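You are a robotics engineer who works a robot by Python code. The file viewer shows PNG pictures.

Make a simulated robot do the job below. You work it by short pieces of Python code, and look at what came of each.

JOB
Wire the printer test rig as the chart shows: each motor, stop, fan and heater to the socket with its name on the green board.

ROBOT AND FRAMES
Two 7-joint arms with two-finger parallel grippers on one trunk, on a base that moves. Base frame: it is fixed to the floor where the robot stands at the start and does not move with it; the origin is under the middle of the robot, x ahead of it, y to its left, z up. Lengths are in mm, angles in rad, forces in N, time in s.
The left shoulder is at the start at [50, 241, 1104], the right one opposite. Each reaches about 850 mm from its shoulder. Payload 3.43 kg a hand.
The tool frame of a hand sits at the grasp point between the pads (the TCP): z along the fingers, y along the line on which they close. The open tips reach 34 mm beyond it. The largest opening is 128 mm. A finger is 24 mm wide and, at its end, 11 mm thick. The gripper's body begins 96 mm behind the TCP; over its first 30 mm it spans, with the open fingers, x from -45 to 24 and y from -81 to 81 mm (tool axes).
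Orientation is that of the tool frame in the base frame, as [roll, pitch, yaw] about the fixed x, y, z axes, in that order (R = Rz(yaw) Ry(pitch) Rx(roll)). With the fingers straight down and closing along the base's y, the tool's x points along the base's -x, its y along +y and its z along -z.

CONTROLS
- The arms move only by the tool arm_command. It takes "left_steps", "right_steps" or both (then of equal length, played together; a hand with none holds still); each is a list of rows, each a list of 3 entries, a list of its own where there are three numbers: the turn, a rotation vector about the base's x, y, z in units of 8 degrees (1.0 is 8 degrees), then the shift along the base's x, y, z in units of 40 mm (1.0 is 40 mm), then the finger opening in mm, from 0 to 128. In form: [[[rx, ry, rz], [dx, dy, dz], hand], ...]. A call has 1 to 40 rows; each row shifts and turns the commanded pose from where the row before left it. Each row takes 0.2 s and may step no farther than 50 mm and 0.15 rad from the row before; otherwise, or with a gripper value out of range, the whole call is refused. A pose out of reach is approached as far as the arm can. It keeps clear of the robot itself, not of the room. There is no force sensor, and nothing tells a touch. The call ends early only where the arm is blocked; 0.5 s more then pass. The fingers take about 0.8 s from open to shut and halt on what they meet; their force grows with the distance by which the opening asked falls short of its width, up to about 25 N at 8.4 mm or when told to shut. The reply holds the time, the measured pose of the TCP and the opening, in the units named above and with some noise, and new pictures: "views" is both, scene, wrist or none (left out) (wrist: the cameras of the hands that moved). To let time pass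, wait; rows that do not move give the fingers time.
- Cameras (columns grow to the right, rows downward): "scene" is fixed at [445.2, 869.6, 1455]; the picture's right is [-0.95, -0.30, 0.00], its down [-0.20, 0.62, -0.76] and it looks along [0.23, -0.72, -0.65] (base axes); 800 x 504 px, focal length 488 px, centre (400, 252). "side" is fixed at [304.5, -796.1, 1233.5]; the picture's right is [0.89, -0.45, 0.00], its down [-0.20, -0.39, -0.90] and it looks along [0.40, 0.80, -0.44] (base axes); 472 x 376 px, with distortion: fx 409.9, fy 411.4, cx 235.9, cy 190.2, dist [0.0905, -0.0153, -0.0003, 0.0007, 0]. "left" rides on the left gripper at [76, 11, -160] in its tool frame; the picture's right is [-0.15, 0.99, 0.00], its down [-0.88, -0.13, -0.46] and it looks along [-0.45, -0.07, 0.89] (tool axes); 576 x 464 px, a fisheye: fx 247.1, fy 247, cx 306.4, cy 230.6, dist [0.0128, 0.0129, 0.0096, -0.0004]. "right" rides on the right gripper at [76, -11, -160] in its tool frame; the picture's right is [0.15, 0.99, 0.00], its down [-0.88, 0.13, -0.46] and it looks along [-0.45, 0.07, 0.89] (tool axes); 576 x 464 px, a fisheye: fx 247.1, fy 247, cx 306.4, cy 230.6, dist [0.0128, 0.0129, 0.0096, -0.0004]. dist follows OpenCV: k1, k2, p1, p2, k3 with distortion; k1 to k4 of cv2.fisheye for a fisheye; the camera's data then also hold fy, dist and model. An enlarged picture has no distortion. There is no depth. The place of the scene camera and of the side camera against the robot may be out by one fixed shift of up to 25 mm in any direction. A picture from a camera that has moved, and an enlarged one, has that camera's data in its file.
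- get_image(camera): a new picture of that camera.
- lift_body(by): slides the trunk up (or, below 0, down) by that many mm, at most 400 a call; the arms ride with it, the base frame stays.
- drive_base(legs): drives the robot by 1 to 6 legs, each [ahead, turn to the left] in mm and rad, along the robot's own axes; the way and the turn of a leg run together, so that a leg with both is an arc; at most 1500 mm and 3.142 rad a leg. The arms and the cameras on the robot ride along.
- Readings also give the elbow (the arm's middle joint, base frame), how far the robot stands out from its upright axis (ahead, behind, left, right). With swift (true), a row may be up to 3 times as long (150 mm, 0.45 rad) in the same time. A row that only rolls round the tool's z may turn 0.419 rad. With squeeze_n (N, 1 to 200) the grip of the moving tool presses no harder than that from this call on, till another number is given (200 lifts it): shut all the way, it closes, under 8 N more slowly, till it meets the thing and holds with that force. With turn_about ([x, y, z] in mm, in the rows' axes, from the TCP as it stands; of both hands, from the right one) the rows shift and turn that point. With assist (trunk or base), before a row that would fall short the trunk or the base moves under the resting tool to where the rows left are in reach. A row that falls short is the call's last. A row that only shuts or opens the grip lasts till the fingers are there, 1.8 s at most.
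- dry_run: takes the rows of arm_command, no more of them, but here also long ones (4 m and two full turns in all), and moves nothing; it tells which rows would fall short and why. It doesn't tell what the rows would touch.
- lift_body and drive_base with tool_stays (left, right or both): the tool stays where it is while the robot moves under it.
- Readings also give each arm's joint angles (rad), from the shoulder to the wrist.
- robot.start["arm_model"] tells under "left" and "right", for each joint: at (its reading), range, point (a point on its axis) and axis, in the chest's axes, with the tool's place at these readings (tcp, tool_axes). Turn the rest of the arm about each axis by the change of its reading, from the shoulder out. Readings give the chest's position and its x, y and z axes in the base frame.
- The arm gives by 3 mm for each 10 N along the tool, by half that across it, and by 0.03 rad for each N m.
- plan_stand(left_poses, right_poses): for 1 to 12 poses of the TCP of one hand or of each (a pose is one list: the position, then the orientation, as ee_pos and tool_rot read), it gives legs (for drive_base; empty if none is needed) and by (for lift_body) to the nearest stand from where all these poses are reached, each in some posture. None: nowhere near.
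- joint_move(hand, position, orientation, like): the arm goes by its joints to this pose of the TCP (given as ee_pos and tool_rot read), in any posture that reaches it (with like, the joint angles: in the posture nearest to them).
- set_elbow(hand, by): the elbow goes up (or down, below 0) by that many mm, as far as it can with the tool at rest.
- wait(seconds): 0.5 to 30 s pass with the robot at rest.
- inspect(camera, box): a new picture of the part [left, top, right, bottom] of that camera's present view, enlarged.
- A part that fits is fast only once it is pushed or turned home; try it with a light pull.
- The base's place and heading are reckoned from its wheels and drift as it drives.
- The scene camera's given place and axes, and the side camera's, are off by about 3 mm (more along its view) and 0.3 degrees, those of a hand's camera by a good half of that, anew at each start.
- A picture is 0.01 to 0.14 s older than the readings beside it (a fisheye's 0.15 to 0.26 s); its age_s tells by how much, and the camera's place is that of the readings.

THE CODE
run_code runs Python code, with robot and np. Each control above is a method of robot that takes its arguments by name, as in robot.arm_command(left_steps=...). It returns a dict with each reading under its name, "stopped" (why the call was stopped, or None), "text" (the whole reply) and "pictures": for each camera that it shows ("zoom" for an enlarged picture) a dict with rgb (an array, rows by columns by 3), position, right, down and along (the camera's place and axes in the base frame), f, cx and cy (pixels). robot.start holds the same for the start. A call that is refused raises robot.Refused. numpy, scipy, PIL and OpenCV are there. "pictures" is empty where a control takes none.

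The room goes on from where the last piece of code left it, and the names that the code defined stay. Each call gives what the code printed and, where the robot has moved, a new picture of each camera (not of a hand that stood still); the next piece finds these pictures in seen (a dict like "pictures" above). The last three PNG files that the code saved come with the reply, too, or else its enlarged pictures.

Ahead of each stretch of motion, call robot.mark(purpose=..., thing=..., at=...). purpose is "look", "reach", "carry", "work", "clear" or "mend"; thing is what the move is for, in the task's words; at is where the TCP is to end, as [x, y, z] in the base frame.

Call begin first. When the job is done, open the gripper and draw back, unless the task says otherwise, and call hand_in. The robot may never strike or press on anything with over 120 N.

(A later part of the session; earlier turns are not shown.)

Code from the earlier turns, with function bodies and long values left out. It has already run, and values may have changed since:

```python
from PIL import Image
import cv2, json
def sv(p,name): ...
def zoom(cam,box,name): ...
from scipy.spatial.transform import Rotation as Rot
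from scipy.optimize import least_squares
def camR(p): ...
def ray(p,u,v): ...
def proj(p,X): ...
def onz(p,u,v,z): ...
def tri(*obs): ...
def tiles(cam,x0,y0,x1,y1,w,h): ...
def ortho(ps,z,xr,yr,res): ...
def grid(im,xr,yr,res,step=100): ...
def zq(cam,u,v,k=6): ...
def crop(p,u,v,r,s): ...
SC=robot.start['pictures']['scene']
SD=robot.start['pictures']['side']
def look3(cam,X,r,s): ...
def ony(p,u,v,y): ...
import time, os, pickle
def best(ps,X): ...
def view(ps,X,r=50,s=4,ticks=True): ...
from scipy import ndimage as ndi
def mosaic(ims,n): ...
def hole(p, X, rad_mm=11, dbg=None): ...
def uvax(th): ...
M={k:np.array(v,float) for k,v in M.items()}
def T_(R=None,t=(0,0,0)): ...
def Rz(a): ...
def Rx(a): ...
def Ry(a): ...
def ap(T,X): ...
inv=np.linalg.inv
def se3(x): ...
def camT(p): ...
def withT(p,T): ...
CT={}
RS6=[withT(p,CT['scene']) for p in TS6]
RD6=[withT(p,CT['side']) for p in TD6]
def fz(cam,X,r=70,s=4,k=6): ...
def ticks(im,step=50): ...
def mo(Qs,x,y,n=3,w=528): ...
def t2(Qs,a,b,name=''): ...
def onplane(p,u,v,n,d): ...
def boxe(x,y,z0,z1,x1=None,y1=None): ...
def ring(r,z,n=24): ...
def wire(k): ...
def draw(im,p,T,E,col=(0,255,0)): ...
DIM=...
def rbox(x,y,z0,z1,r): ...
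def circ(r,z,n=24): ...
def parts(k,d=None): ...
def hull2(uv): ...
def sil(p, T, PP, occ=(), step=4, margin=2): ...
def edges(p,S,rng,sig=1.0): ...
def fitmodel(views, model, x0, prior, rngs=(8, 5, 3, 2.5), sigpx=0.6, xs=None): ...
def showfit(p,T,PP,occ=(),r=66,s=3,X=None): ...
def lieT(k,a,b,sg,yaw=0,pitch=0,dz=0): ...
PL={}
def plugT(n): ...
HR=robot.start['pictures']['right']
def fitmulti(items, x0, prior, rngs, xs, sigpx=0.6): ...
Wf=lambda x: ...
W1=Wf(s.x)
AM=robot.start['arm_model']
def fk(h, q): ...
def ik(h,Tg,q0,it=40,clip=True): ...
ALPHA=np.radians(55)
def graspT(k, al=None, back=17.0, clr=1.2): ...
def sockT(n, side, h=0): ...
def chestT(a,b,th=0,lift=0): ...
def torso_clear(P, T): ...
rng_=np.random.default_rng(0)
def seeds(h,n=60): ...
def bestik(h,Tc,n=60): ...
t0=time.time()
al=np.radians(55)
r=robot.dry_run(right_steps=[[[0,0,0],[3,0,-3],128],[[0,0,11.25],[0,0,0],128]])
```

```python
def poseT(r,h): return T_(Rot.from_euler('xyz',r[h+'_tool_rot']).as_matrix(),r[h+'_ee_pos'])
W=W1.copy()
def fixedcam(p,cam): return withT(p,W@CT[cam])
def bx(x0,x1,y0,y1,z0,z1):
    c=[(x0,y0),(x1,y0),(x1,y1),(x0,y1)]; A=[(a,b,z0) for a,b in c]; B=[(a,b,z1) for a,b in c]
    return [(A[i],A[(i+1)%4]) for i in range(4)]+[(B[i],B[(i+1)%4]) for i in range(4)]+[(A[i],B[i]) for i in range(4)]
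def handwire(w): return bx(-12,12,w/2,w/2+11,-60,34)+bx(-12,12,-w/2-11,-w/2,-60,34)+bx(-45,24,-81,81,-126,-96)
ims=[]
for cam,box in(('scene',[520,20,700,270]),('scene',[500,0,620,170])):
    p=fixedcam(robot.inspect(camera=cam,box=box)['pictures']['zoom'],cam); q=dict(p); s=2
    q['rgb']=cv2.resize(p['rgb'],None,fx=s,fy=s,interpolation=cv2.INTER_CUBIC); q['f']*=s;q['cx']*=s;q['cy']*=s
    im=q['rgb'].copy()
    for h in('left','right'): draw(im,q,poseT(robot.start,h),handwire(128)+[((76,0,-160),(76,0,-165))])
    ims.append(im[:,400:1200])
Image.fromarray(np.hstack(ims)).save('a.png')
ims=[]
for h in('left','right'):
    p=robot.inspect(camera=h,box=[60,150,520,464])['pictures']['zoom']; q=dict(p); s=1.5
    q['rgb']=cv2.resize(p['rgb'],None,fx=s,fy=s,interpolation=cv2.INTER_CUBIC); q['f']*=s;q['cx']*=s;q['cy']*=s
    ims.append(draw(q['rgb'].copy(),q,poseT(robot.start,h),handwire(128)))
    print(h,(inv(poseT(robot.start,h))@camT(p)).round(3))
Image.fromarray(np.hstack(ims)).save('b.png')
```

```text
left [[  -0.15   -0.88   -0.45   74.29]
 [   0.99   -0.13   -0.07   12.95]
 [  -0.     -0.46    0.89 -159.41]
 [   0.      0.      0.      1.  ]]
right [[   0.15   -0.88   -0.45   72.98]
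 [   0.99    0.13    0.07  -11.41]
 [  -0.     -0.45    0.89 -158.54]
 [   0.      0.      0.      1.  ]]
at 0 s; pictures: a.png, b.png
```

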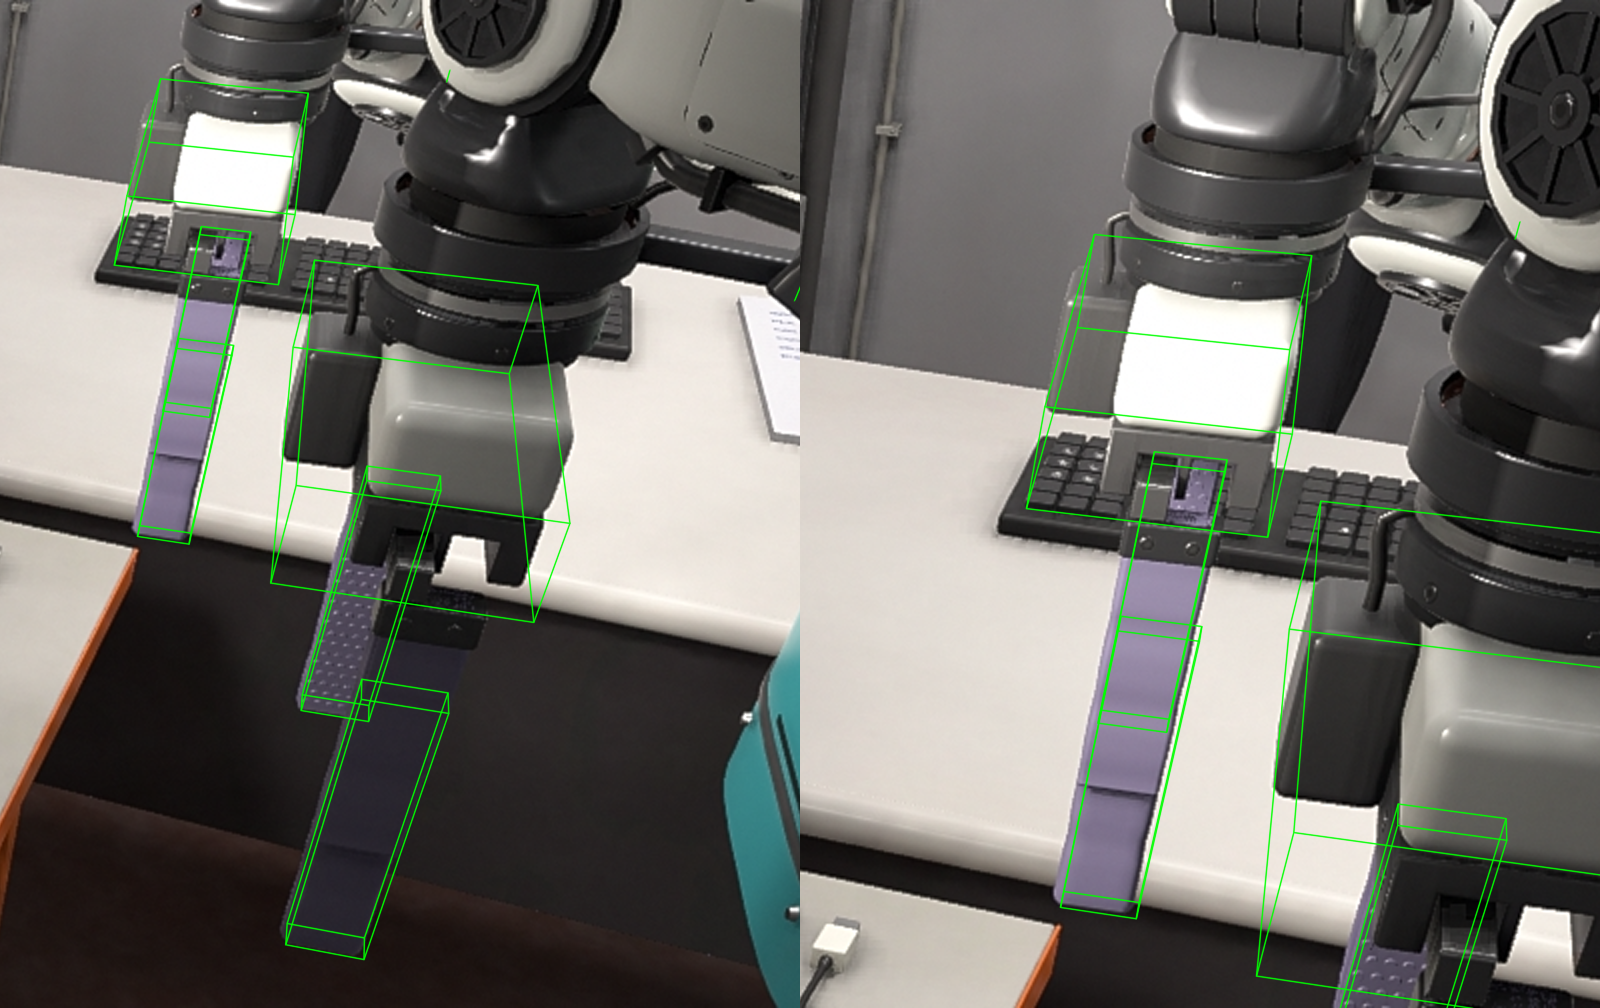

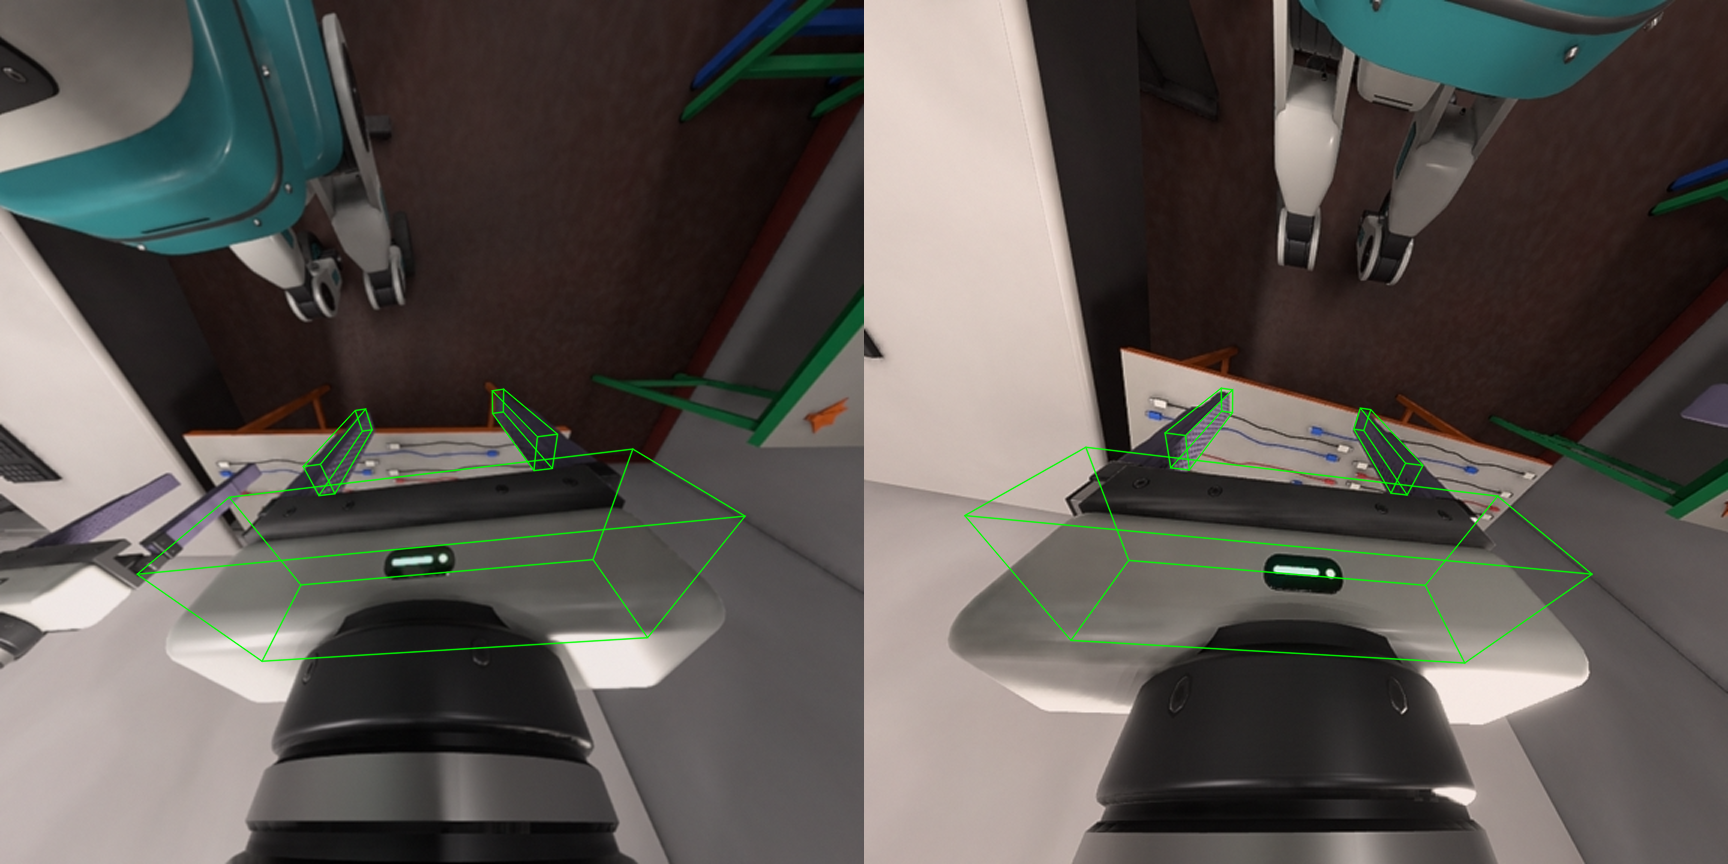

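```python
def tab(stands):
    rows={}
    for st in stands:
        C=inv(chestT(*st))
        for n in PL:
            for h in('left','right'):
                rows.setdefault((n,h),[]).append(bestik(h,C@plugT(n)@graspT(PL[n][0]),40)[0])
        for n in M:
            for h in('left','right'):
                for sd in(1,-1):
                    if n[0]=='p' and n[-1]=='m' and sd==1: continue
                    rows.setdefault((n,h,sd),[]).append(bestik(h,C@sockT(n,sd)@graspT('b'),40)[0])
    for k,v in rows.items():
        if max(v)>0: print(k,' '.join('%5.2f'%max(x,-1) for x in v))
tab([(-490,-130),(-490,-90),(-490,-40),(-490,40),(-490,120),(-540,-40),(-540,120)])
```

```text
('B1L', 'left')  0.23  0.16  0.16  0.14  0.16  0.15  0.07
('B1L', 'right') -1.00 -1.00 -1.00  0.12  0.40 -1.00  0.35
('B1R', 'left')  0.70  0.67  0.65  0.69  0.79  0.86  0.74
('B1R', 'right') -1.00 -1.00 -1.00 -1.00  0.02 -1.00  0.11
('K1L', 'left')  0.52  0.51  0.41  0.07  0.13  0.43  0.13
('K1R', 'left')  0.84  0.74  0.65  0.55  0.52  0.83  0.71
('R1L', 'left')  0.52  0.45  0.33  0.30  0.15  0.41  0.10
('R1R', 'left')  0.74  0.65  0.55  0.45  0.41  0.72  0.59
('K2L', 'left')  0.52  0.46  0.34  0.11  0.06  0.33  0.15
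('K2R', 'left')  0.58  0.49  0.39  0.30  0.27  0.54  0.43
('B2L', 'left')  0.18  0.14  0.10  0.13 -0.12  0.10  0.10
('B2L', 'right') -1.00 -1.00 -1.00  0.17 -0.12 -1.00  0.38
('B2R', 'left')  0.19  0.12 -0.14 -0.14 -0.14  0.27  0.36
('B2R', 'right') -1.00 -1.00 -1.00 -1.00 -0.14 -1.00  0.05
('K3L', 'left')  0.39  0.29  0.19  0.09  0.05  0.31  0.09
('K3R', 'left')  0.43  0.33  0.22  0.10 -0.44  0.33  0.06
('R2L', 'left')  0.20  0.00  0.00 -1.00 -1.00  0.04 -1.00
('R2L', 'right')  0.70  0.72  0.64  0.56  0.56  0.75  0.74
('R2R', 'left')  0.62  0.49  0.28  0.04 -1.00  0.28 -1.00
('R2R', 'right')  0.19  0.19  0.00  0.11  0.15  0.00  0.23
('B3L', 'left')  0.23  0.11  0.00 -1.00 -1.00  0.04 -1.00
('B3L', 'right')  0.47  0.45  0.38  0.31  0.33  0.53  0.49
('B3R', 'left')  0.47  0.45  0.29  0.01 -1.00  0.27 -1.00
('B3R', 'right')  0.12  0.21  0.13  0.02  0.05  0.17  0.20
('K4L', 'left')  0.10  0.10  0.00 -1.00 -1.00  0.00 -1.00
('K4L', 'right')  0.10  0.10  0.10  0.10  0.21  0.43  0.35
('K4R', 'left')  0.10  0.10  0.18  0.07 -1.00  0.31 -1.00
('K4R', 'right')  0.10  0.10  0.12  0.09  0.00  0.17  0.17
('bF', 'left', 1)  0.88  0.89  0.90  0.65  0.67  0.84  0.57
('bF', 'left', -1)  0.21  0.23  0.09 -1.00 -1.00 -1.00 -1.00
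('bF', 'right', 1) -1.00 -1.00 -1.00  0.08  0.31 -1.00  0.25
('bF', 'right', -1)  0.60  0.76  0.82  0.74  0.87  0.80  0.84
('bH', 'left', 1)  0.76  0.80  0.82  0.91  0.82  0.92  0.73
('bH', 'left', -1)  0.36  0.36  0.18 -1.00 -1.00  0.08 -1.00
('bH', 'right', 1) -1.00 -1.00 -1.00 -1.00  0.17 -1.00  0.03
('bH', 'right', -1)  0.47  0.60  0.66  0.77  0.81  0.62  0.83
('bZs', 'left', 1)  0.85  0.63  0.68  0.84  0.71  0.73  0.55
('bZs', 'left', -1)  0.26  0.21  0.13 -1.00 -1.00 -1.00 -1.00
('bZs', 'right', -1)  0.34  0.47  0.62  0.83  0.81  0.46  0.73
('bXs', 'left', 1)  0.56  0.61  0.65  0.62  0.47 -1.00 -1.00
('bXs', 'left', -1)  0.11 -1.00 -1.00 -1.00 -1.00 -1.00 -1.00
('bXs', 'right', -1) -1.00  0.03  0.37  0.58  0.65 -1.00 -1.00
('bYs', 'left', 1)  0.63  0.65  0.64  0.53  0.25 -1.00 -1.00
('bYs', 'right', -1)  0.18  0.39  0.53  0.64  0.63 -1.00 -1.00
('bZm', 'left', 1)  0.73  0.65  0.89  0.75  0.92  0.85  0.68
('bZm', 'left', -1)  0.28  0.28  0.23  0.18 -1.00  0.27 -1.00
('bZm', 'right', -1)  0.24  0.38  0.53  0.78  0.99  0.43  0.83
('bXm', 'left', 1)  0.69  0.78  0.69  0.54  0.97  0.55  0.86
('bXm', 'left', -1)  0.35  0.23  0.28  0.27  0.09  0.32 -1.00
('bXm', 'right', -1) -1.00  0.17  0.36  0.62  0.82  0.22  0.73
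('bEm', 'left', 1)  0.69  0.76  0.69  0.64  0.76  0.39  0.38
('bEm', 'left', -1)  0.29  0.35  0.22 -1.00 -1.00 -1.00 -1.00
('bEm', 'right', -1) -1.00  0.08  0.34  0.59  0.80 -1.00  0.39
('bYm', 'left', 1)  0.51  0.63  0.73  0.72  0.81  0.25  0.44
('bYm', 'left', -1)  0.35  0.38  0.38  0.16 -1.00 -1.00 -1.00
('bYm', 'right', -1) -1.00 -1.00  0.00  0.43  0.66 -1.00  0.25
('pF', 'left', 1)  0.87  0.76  0.87  0.67  0.42  0.79  0.31
('pF', 'left', -1)  0.09 -1.00 -1.00 -1.00 -1.00 -1.00 -1.00
('pF', 'right', 1) -1.00 -1.00  0.10  0.33  0.15 -1.00  0.38
('pF', 'right', -1)  0.85  0.91  0.71  0.88  0.58  0.83  0.81
('pH', 'left', 1)  0.81  0.70  0.54  0.28 -1.00  0.44 -1.00
('pH', 'right', 1)  0.18  0.25  0.19  0.39  0.28  0.07  0.38
('pH', 'right', -1)  0.87  0.87  0.91  0.82  0.61  0.86  0.56
('pZs', 'left', 1)  0.76  0.71  0.61  0.36 -1.00 -1.00 -1.00
('pZs', 'right', 1) -1.00 -1.00 -1.00 -1.00  0.34 -1.00 -1.00
('pZs', 'right', -1)  0.64  0.72  0.76  0.66  0.46  0.22 -1.00
('pXs', 'left', 1)  0.61  0.50  0.33 -1.00 -1.00 -1.00 -1.00
('pXs', 'right', 1) -1.00 -1.00 -1.00  0.34  0.41 -1.00 -0.09
('pXs', 'right', -1)  0.76  0.77  0.74  0.55  0.37  0.18 -1.00
('pYs', 'left', 1)  0.34  0.14 -1.00 -1.00 -1.00 -1.00 -1.00
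('pYs', 'right', 1) -1.00  0.25  0.38  0.37  0.30 -1.00  0.23
('pYs', 'right', -1)  0.75  0.71  0.62  0.35 -1.00 -1.00 -1.00
('pXm', 'left', -1)  0.51  0.40  0.51  0.38  0.29 -1.00 -1.00
('pZm', 'left', -1)  0.50  0.34  0.39  0.38  0.17 -1.00 -1.00
('pEm', 'left', -1)  0.32  0.33  0.40  0.38  0.20  0.35  0.34
('pEm', 'right', -1) -1.00 -1.00 -1.00 -1.00  0.30 -1.00  0.17
('pYm', 'left', -1)  0.28  0.15  0.12  0.33  0.13  0.26  0.24
('pYm', 'right', -1) -1.00 -1.00  0.14  0.43  0.67 -1.00  0.59
at 0 s; pictures: none, as the robot has not moved
```

```python
SCr=withT(SC,CT['scene']); SDr=withT(SD,CT['side'])
print('far leg foot',onz(SCr,484,331,-785),'edge',onz(SCr,537,156,-34),onz(SCr,362,503,-34))
print('side: near leg',onz(SDr,163,306,-785))
p=fixedcam(SC,'scene')
print('knees',tri((p,612,352),(HR,309,40)),tri((p,613,446),(HR,397,62)))
print('robot in rig frame',ap(inv(W),(-3.3,1.8,0)),np.degrees(0.002-Rot.from_matrix(W[:3,:3]).as_euler('xyz')[2]))
def simlegs(x,y,th,legs):
    for d,t in legs:
        if abs(t)<1e-6: x+=d*np.cos(th); y+=d*np.sin(th)
        else: x+=d/t*(np.sin(th+t)-np.sin(th)); y-=d/t*(np.cos(th+t)-np.cos(th))
        th+=t
    return np.array([x,y,th])
r0=ap(inv(W),(-3.3,1.8,0)); th0=0.002-Rot.from_matrix(W[:3,:3]).as_euler('xyz')[2]
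s=least_squares(lambda z:(simlegs(r0[0],r0[1],th0,[(110,z[0]),(z[1],z[2])])-[-490,-110,0])*[1,1,300],[-0.3,220,0.2]); print(s.x,s.fun)
p=robot.inspect(camera='side',box=[100,150,380,376])['pictures']['zoom']; Image.fromarray(p['rgb']).resize((944,752)).save('a.png')
```

```text
far leg foot [-264.2  -401.24 -785.  ] edge [-321.01 -438.05  -34.  ] [-319.11  607.2   -34.  ]
side: near leg [-257.69  577.64 -785.  ]
knees (array([ 121.78, -136.01,  352.69]), [8.73, 8.73]) (array([127.67, 152.74, 351.23]), [4.7, 4.7])
robot in rig frame [-814.5   -59.12 -784.9 ] 7.635130021177133
[ -0.49 220.88   0.36] [-0.  0.  0.]
at 0 s; pictures: a.png
```

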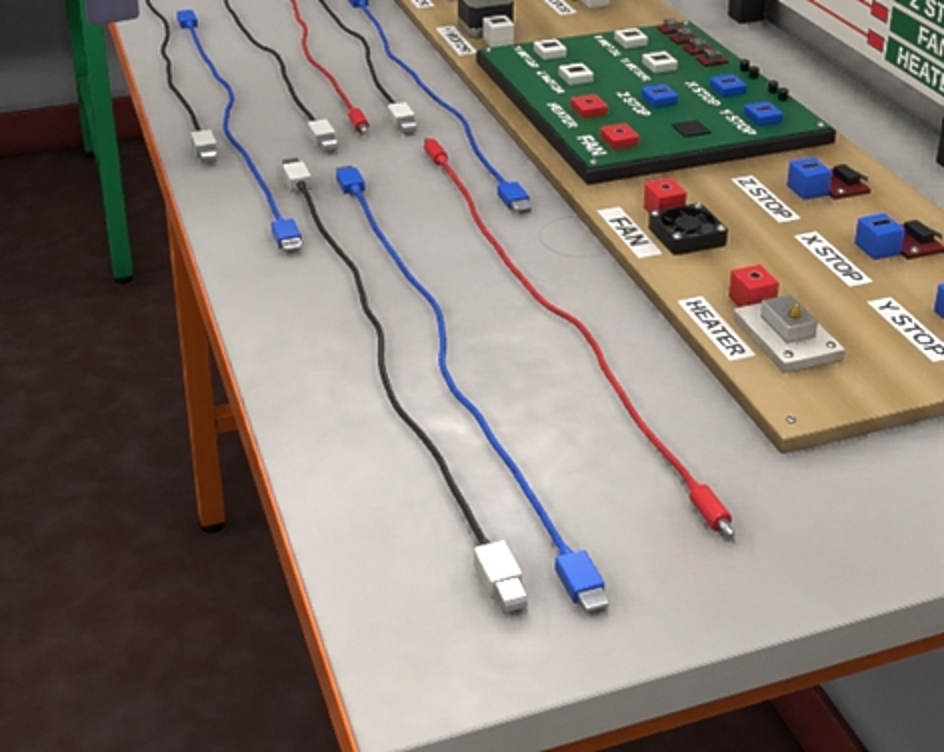

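```python
s=least_squares(lambda z:(simlegs(r0[0],r0[1],th0,[(130,z[0]),(z[1],z[2])])-[-492,-98,0])*[1,1,300],[-0.3,220,0.2]); print(s.x)
legs=[[130,float(s.x[0])],[float(s.x[1]),float(s.x[2])]]
robot.mark(purpose='reach',thing='the leads on the table, by standing at the test rig',at=[700,150,1069])
R=robot.drive_base(legs=legs); print(R['text'])
```

```text
[ -0.43 196.69   0.29]
t: 3.1
left_ee_pos: [702.0, 122.4, 1069.4]
left_tool_rot: [3.14, 0.001, 3.003]
left_gripper_width: 127.9
left_joint angles: [-0.394, 2.278, 0.817, 1.979, -0.864, 1.562, -2.313]
left_elbow: [519.8, 360.2, 1291.5]
right_ee_pos: [722.7, -238.3, 1015.9]
right_tool_rot: [-3.141, 0.0, 3.002]
right_gripper_width: 128.0
right_joint angles: [1.606, 0.428, -1.136, 1.702, -1.473, 2.011, -1.838]
right_elbow: [596.9, -482.1, 1122.9]
trunk travel left (down, up): [-275.0, 126.0]
robot x, y, heading: [311.9, -85.2, -0.14]
stands out: [475.0, 280.0, 541.0, 421.0]
chest position: [310.9, -83.9, 1103.6]
chest axes: [[0.9904, -0.1384, -0.0002], [0.1384, 0.9904, -0.0001], [0.0002, 0.0001, 1.0]]
at 3 s; pictures: scene, right, left, side
```

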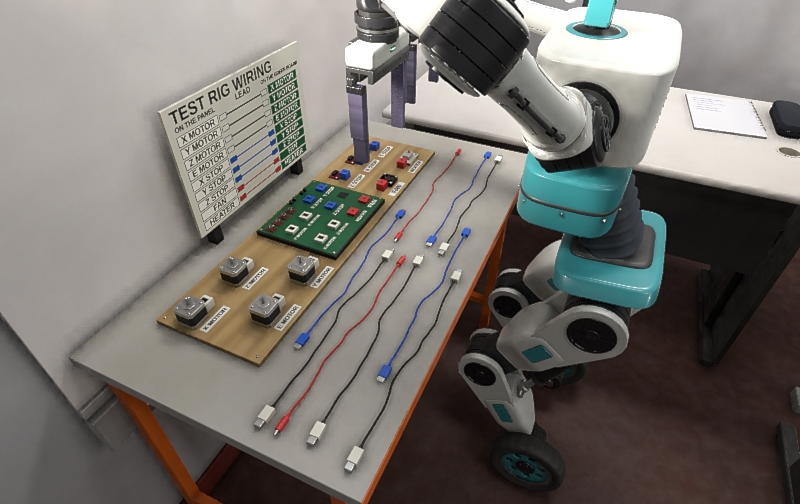

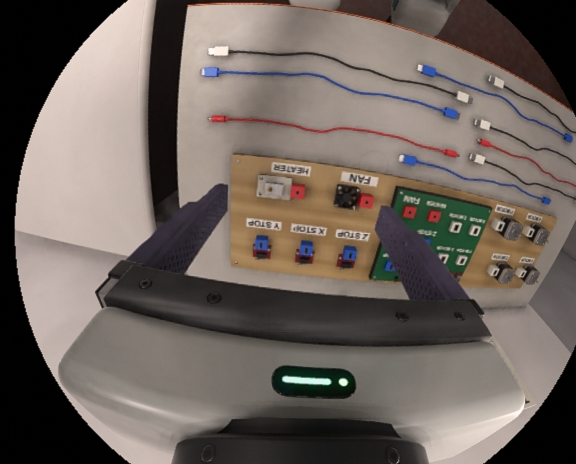

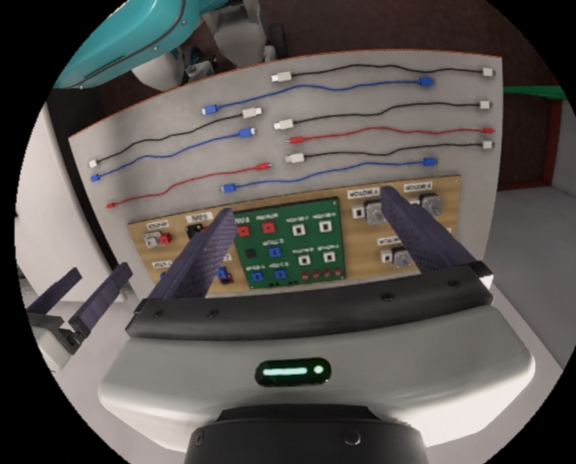

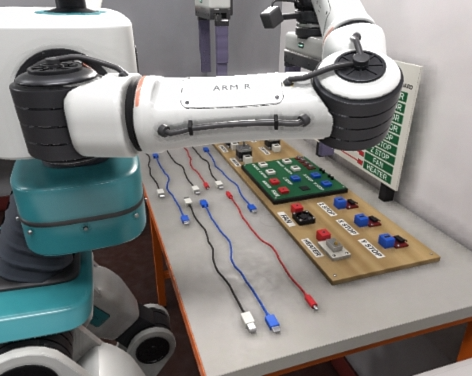

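```python
LAST=R
def zat(h,base,X,k=6):
    u,v=proj(base,X)[0]; return zq(h,u,v,k)
def holes(h,Tcam,names,base=None,dbg=None,cache=None):
    # Tcam: guess of the camera in the rig frame
    base=withT(base or seen[h],Tcam); out=[]; cache=[] if cache is None else cache
    for n in names:
        p=None
        if cache:
            m,p,_,_=best([withT(c,Tcam) for c in cache],M[n]); 
            if m<70: p=None
        if p is None: p=zat(h,base,M[n],5); cache.append(p); p=withT(p,Tcam)
        r=hole(p,M[n],dbg=dbg)
        if r is not None: out.append((n,p,r[0]))
    return out
def pnp(obs,T0,sp=3,sr=0.01):
    def res(x):
        T=T0@se3(x); return np.r_[np.concatenate([(proj(withT(p,T),M[n])[0]-c)/0.3 for n,p,c in obs]),x[:3]/sp,x[3:]/sr]
    s=least_squares(res,np.zeros(6),x_scale=[1,1,1,.003,.003,.003],loss='soft_l1',f_scale=2); pnp.res=s.fun[:-6].reshape(-1,2)*.3; pnp.J=s.jac; return T0@se3(s.x)
ims=[]
for h,names in(('left',['bF','bH','bZs','bXs','bYs','bZm','bXm','bEm','bYm','pYm','pH']),('right',['pH','pF','pYs','pXs','pZs','bF','bH','bZm','bXm','bYm'])):
    Tc=inv(W)@camT(seen[h]); b=withT(seen[h],Tc)
    for n in names[:1]+names[-3:]:
        p=withT(zat(h,b,M[n]),Tc); q=view([p],M[n],100,1); im=q['rgb'].copy(); cv2.drawMarker(im,tuple(proj(q,M[n])[0].astype(int)),(0,255,0),0,10,1); ims.append(im)
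Image.fromarray(mosaic(ims,4)).save('a.png')
ims=[];FZ={}
for h in('left','right'):
    Tt=poseT(R,h)
    for sg in(-1,1):
        X=ap(Tt,(0,sg*68,25)); p=zat(h,seen[h],X); FZ[h,sg]=p; q=view([p],X,130,3); ims.append(draw(q['rgb'].copy(),q,Tt,handwire(R[h+'_gripper_width'])))
    print(h,(inv(Tt)@camT(seen[h])).round(3))
Image.fromarray(mosaic(ims,2)).save('b.png')
```

```text
left [[  -0.15   -0.88   -0.45   75.07]
 [   0.99   -0.13   -0.07   11.16]
 [   0.     -0.46    0.89 -157.76]
 [   0.      0.      0.      1.  ]]
right [[   0.15   -0.88   -0.45   74.85]
 [   0.99    0.13    0.07  -11.42]
 [   0.     -0.46    0.89 -158.49]
 [   0.      0.      0.      1.  ]]
at 3 s; pictures: a.png, b.png
```

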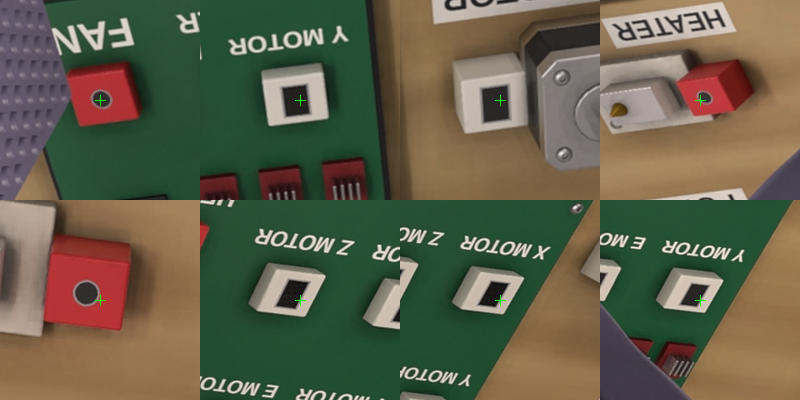

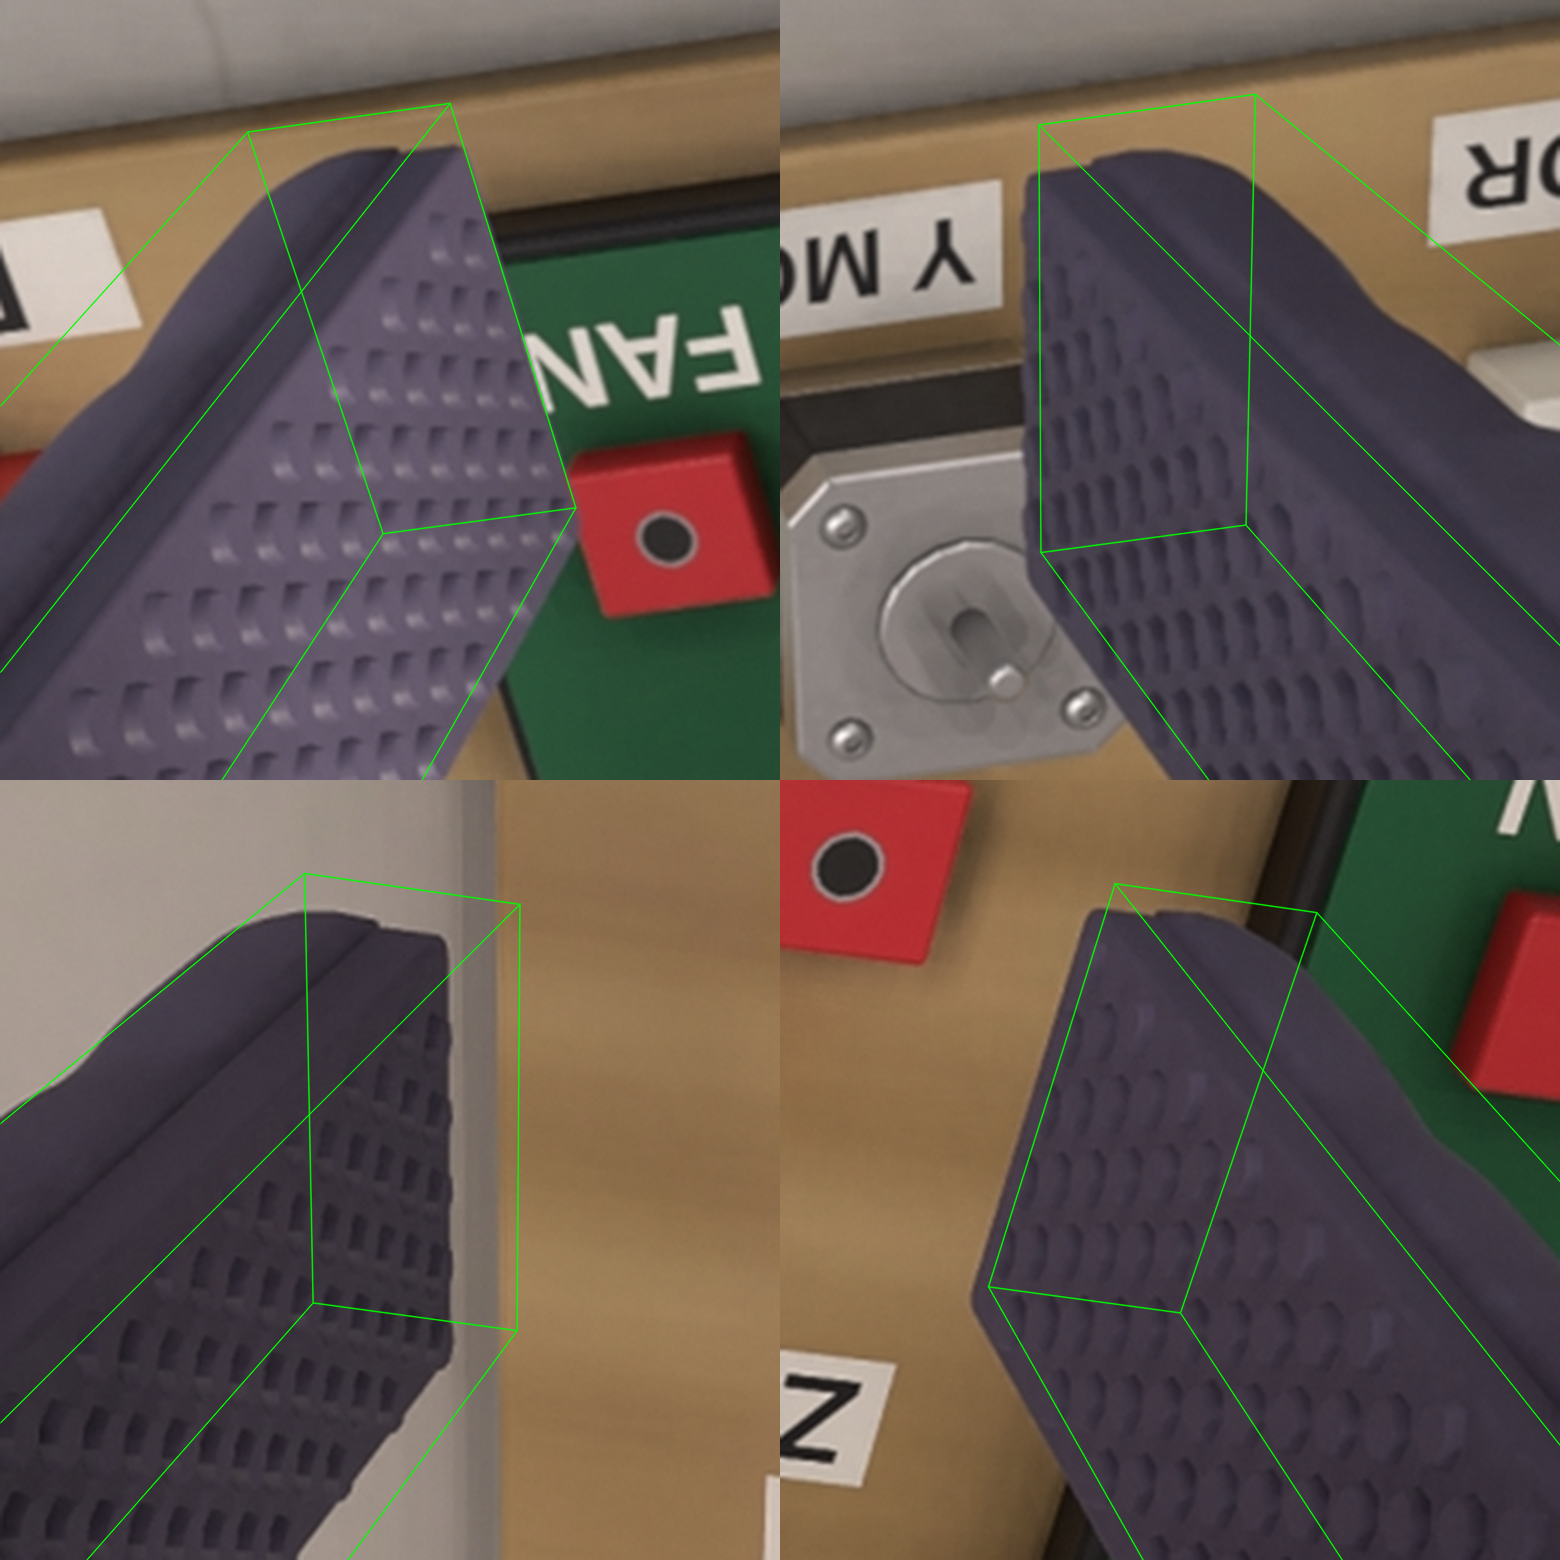

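```python
FC={'left':{-1:[(460,146),(583,533)],1:[(247,176),(246,572)]},'right':{-1:[(445,156),(453,582)],1:[(312,130),(189,522)]}}
HE={}
for h in('left','right'):
    Tt=poseT(R,h); A0=inv(poseT(robot.start,h))@camT(robot.start['pictures'][h]); A1=inv(Tt)@camT(seen[h])
    A=T_(Rot.from_matrix([A0[:3,:3],A1[:3,:3]]).mean().as_matrix(),(A0[:3,3]+A1[:3,3])/2)
    print(h,'rot diff deg',np.degrees(Rot.from_matrix(A0[:3,:3].T@A1[:3,:3]).as_rotvec()))
    qs={sg:view([FZ[h,sg]],ap(Tt,(0,sg*68,25)),130,3) for sg in(-1,1)}
    def res(x):
        T=A@se3(x[:6]); r=[]
        for sg in(-1,1):
            r.append((proj(withT(qs[sg],T),[(x[6],sg*64,34),(-x[6],sg*64,34)])-FC[h][sg]).ravel()/3)
        return np.r_[np.concatenate(r),x[:3]/3,x[3:6]/0.003,(x[6]-12)/1]
    s=least_squares(res,np.r_[np.zeros(6),12],x_scale=[1,1,1,.003,.003,.003,1]); HE[h]=A@se3(s.x[:6]); print(h,HE[h][:3,3],np.degrees(s.x[3:6]),s.x[6],s.fun[:8]*3)
dbg=[]; WW={}
for h,names,off in(('left',['bF','bH','bZs','bXs','bYs','bZm','bXm','bEm','bYm','pYm','pH'],(0,0,0)),('right',['pH','pF','pYs','pXs','pZs','bF','bH','bZm','bXm','bYm'],(1.5,3,0))):
    Tc=T_(None,off)@inv(W)@camT(seen[h]); ob=holes(h,Tc,names,dbg=dbg); T=pnp(ob,Tc); print(h,pnp.res.ravel())
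    WW[h]=poseT(R,h)@HE[h]@inv(T); print(WW[h][:3,3],np.degrees(Rot.from_matrix(WW[h][:3,:3]).as_euler('xyz')),'tool in rig',(T@inv(HE[h]))[:3,3],' by reading',ap(inv(W),R[h+'_ee_pos']))
Image.fromarray(mosaic(dbg,7)).save('a.png')
```

```text
left rot diff deg [ 0.05 -0.22 -0.11]
left [  77.53   11.08 -158.81] [0.01 0.03 0.01] 11.475810883693466 [ 1.99  2.61 -2.19 -2.78 -1.66 -3.25  1.77  3.34]
right rot diff deg [-0.21 -0.05 -0.05]
right [  74.69   -9.27 -154.34] [-0.03  0.01  0.33] 11.645449286735712 [ 2.74  1.48 -2.25 -3.64 -0.89 -1.97  0.41  4.06]
left [-0.05 -0.04 -0.06 -0.06 -0.04 -0.01 -0.02 -0.08  0.01 -0.05  0.09  0.15  0.11  0.15  0.1   0.11  0.09  0.07 -0.23 -0.24 -0.03 -0.05]
[811.61 -46.29 781.14] [ 0.2   0.04 -7.81] tool in rig [-131.71  153.22  287.64]  by reading [-131.05  152.76  284.5 ]
right [ 0.07  0.09 -0.02 -0.18  0.04 -0.01 -0.02  0.09 -0.01  0.05 -0.14 -0.18  0.07 -0.01  0.08  0.12  0.09  0.11 -0.15 -0.06]
[810.09 -47.73 781.03] [-0.    0.18 -7.73] tool in rig [ -61.71 -200.6   234.67]  by reading [ -63.32 -202.13  231.  ]
at 3 s; pictures: a.png
```

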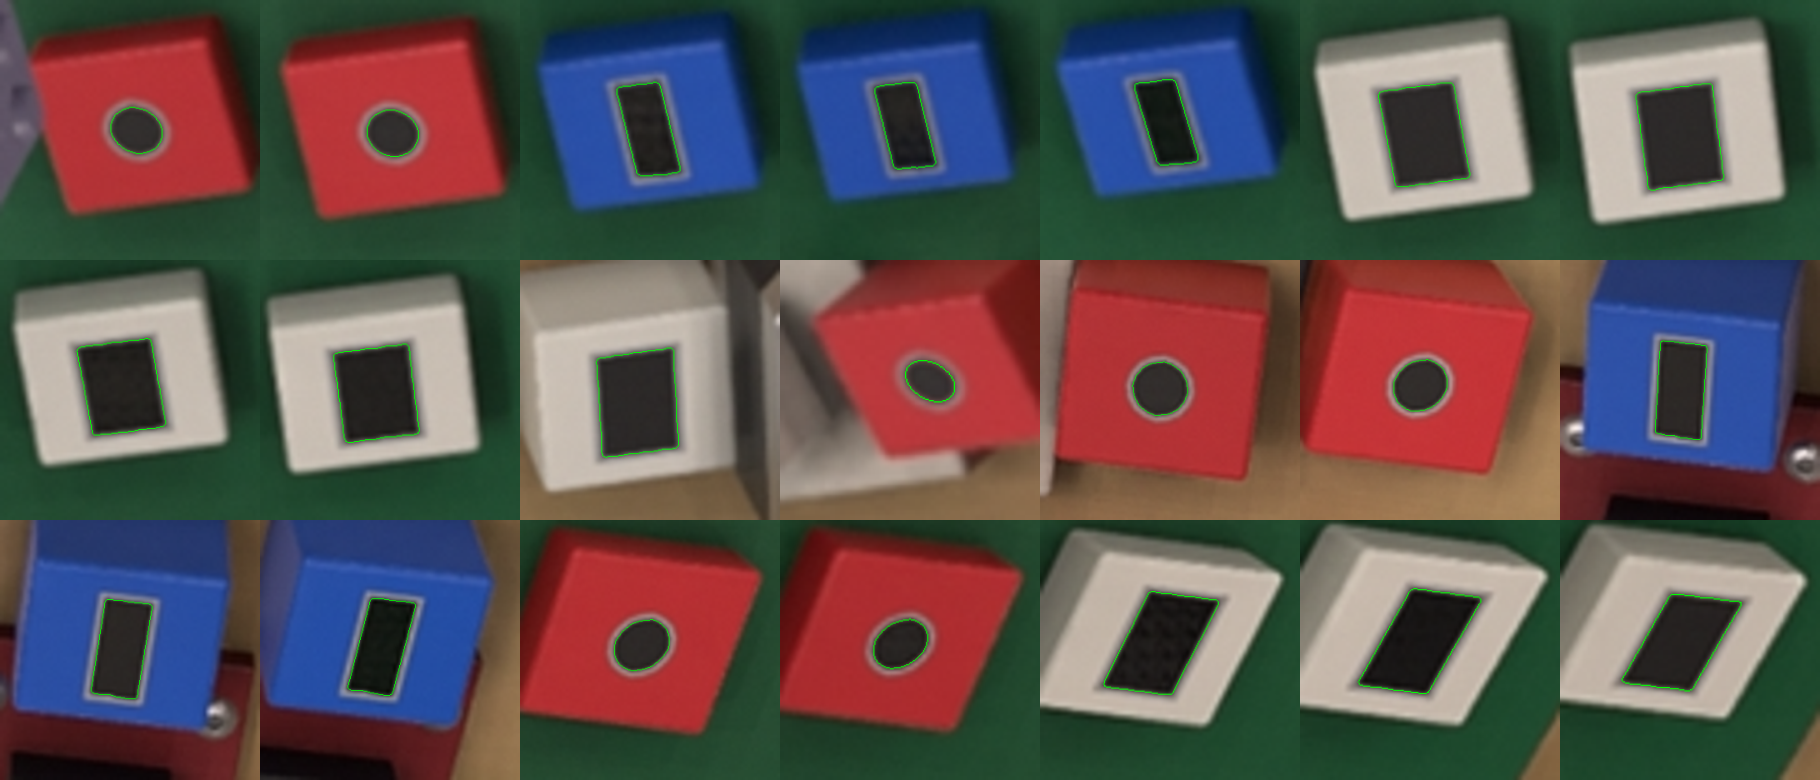

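```python
ims=[]
for h in('left','right'):
    Tt=inv(WW[h])@poseT(R,h)
    for cam in('scene','side'):
        for sg in(-1,1):
            q=fz(cam,ap(Tt,(0,sg*68,22)),100,2); ims.append(draw(q['rgb'].copy(),q,Tt,handwire(128)))
Image.fromarray(mosaic(ims,4)).save('a.png')
```

```text
at 3 s; pictures: a.png
```

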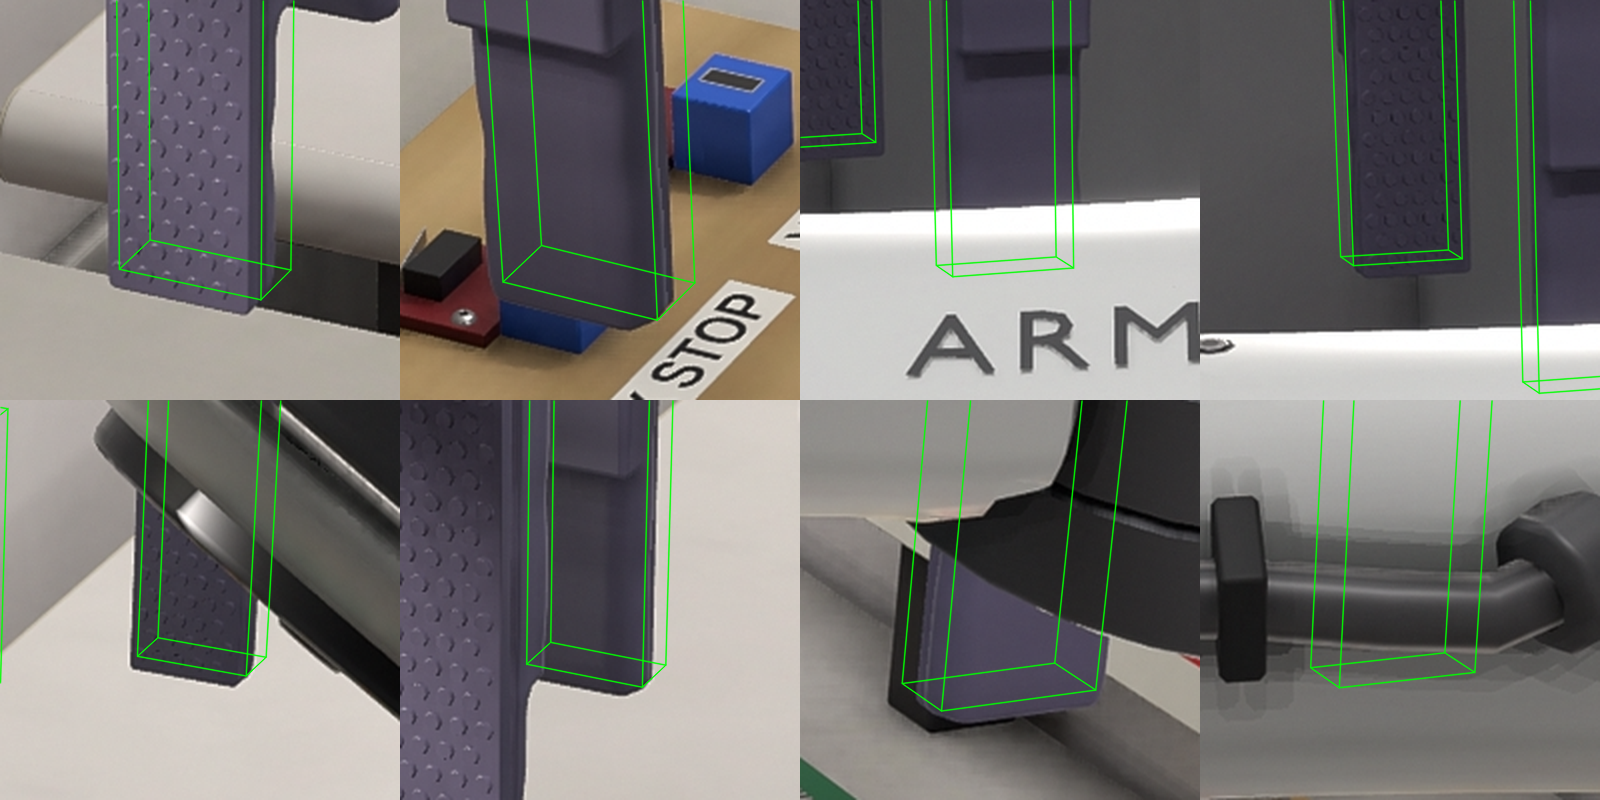

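```python
TCAM={h:inv(WW[h])@poseT(R,h)@HE[h] for h in('left','right')}
for h in('left','right'):
    Tt=poseT(R,h); A0=inv(poseT(robot.start,h))@camT(robot.start['pictures'][h]); A1=inv(Tt)@camT(seen[h])
    A=T_(Rot.from_matrix([A0[:3,:3],A1[:3,:3]]).mean().as_matrix(),(A0[:3,3]+A1[:3,3])/2)
    qs={sg:view([FZ[h,sg]],ap(Tt,(0,sg*68,25)),130,3) for sg in(-1,1)}
    def res(x):
        T=A@se3(x[:6]); r=[]
        for sg in(-1,1):
            r.append((proj(withT(qs[sg],T),[(x[6],sg*65,34),(-x[6],sg*65,34)])-FC[h][sg]).ravel()/3)
        return np.r_[np.concatenate(r),x[:3]/10,x[3:6]/0.003,(x[6]-12)/1]
    s=least_squares(res,np.r_[np.zeros(6),12],x_scale=[1,1,1,.003,.003,.003,1]); HE[h]=A@se3(s.x[:6]); print(h,HE[h][:3,3],np.degrees(s.x[3:6]),s.x[6])
    WW[h]=poseT(R,h)@HE[h]@inv(TCAM[h]); print(WW[h][:3,3],np.degrees(Rot.from_matrix(WW[h][:3,:3]).as_euler('xyz')))
def handwire(w): return bx(-11.7,11.7,w/2+1,w/2+5,-60,34)+bx(-11.7,11.7,-w/2-5,-w/2-1,-60,34)
ims=[]
for h in('left','right'):
    Tt=inv(WW[h])@poseT(R,h)
    for cam in('scene','side'):
        for sg in(-1,1):
            q=fz(cam,ap(Tt,(0,sg*68,22)),100,2); ims.append(draw(q['rgb'].copy(),q,Tt,handwire(128)))
Image.fromarray(mosaic(ims,4)).save('a.png')
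```

```text
left [  78.84   11.21 -161.8 ] [-0.02  0.04  0.01] 11.656374546297682
[810.56 -45.92 784.19] [ 0.21  0.01 -7.8 ]
right [  75.93   -9.34 -157.23] [-0.05 -0.01  0.32] 11.826522358884247
[809.02 -47.79 783.91] [-0.02  0.16 -7.73]
at 3 s; pictures: a.png
```

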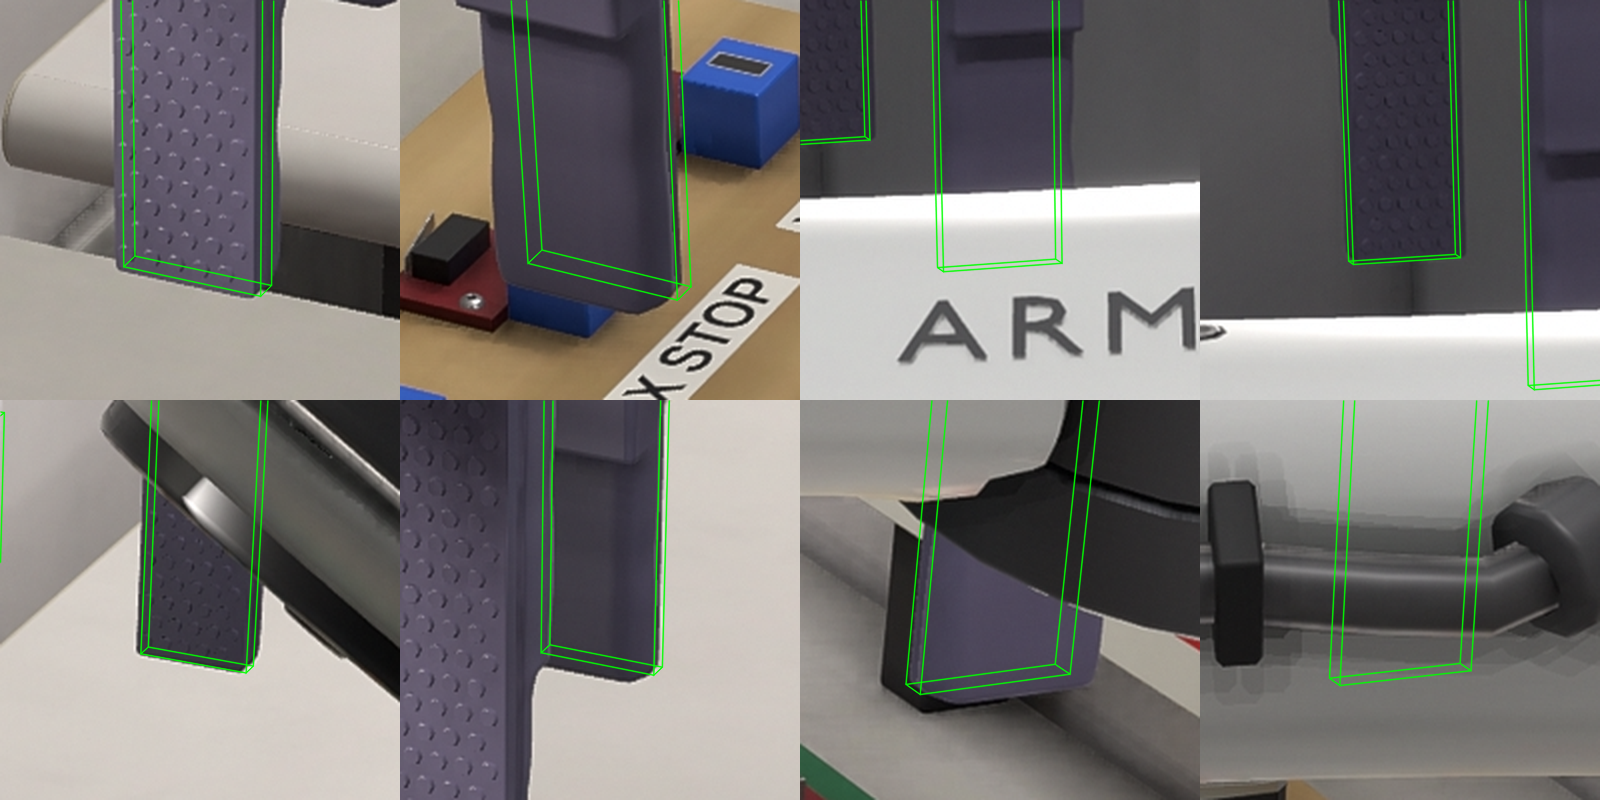

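```python
W=T_(Rz(np.radians(-7.76)),(809.8,-46.8,784.0))
RES=0.2
def patch(p,c,ha,hb,res=RES):
    xs=c[0]+np.arange(ha,-ha-1e-6,-res); ys=c[1]+np.arange(hb,-hb-1e-6,-res); XX,YY=np.meshgrid(xs,ys,indexing='ij')
    uv=(proj(p,np.c_[XX.ravel(),YY.ravel(),np.full(XX.size,c[2])])-.5).astype(np.float32); h,w=p['rgb'].shape[:2]
    ok=((uv[:,0]>0)&(uv[:,0]<w-1)&(uv[:,1]>0)&(uv[:,1]<h-1)).mean()
    return cv2.remap(np.ascontiguousarray(p['rgb']),uv[:,0].reshape(XX.shape),uv[:,1].reshape(XX.shape),cv2.INTER_CUBIC),ok
def gray(im): return ndi.gaussian_filter(im.astype(np.float32).min(2),1.0)
def match(img,tm):
    r=cv2.matchTemplate(img,tm,cv2.TM_CCOEFF_NORMED); i,j=np.unravel_index(r.argmax(),r.shape)
    if i in(0,r.shape[0]-1) or j in(0,r.shape[1]-1): return 0,0,0
    di=.5*(r[i-1,j]-r[i+1,j])/(r[i-1,j]-2*r[i,j]+r[i+1,j]); dj=.5*(r[i,j-1]-r[i,j+1])/(r[i,j-1]-2*r[i,j]+r[i,j+1])
    return -(i+di-(r.shape[0]-1)/2)*RES,-(j+dj-(r.shape[1]-1)/2)*RES,r[i,j]
for nm,c,z0 in(('board',(-20,0),-7),('board',(100,55),-7),('board',(-5,115),-7),('panel',(-38,-100),-22),('panel',(70,-180),-22),('panel',(-38,265),-22)):
    X=np.array([*c,z0],float); p1=best(RS6,X)[1]; p2=best(RD6,X)[1]
    da,db,sc=match(gray(patch(p2,X,14,22)[0]),gray(patch(p1,X,6,12)[0])); Y=X+[da,db,0]
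    print(nm,tri((p1,*proj(p1,X)[0]),(p2,*proj(p2,Y)[0])),round(float(sc),2))
```

```text
board (array([-19.27,  -1.34,  -8.08]), [0.02, 0.02]) 0.99
board (array([100.79,  53.95,  -7.88]), [0.02, 0.02]) 0.98
board (array([ -4.31, 113.98,  -7.93]), [0.02, 0.02]) 0.96
panel (array([ -37.95, -100.09,  -22.06]), [0.01, 0.01]) 0.99
panel (array([  70.04, -180.07,  -22.05]), [0.0, 0.0]) 0.96
panel (array([-37.97, 264.97, -22.04]), [0.0, 0.0]) 0.93
at 3 s; pictures: none, as the robot has not moved
```

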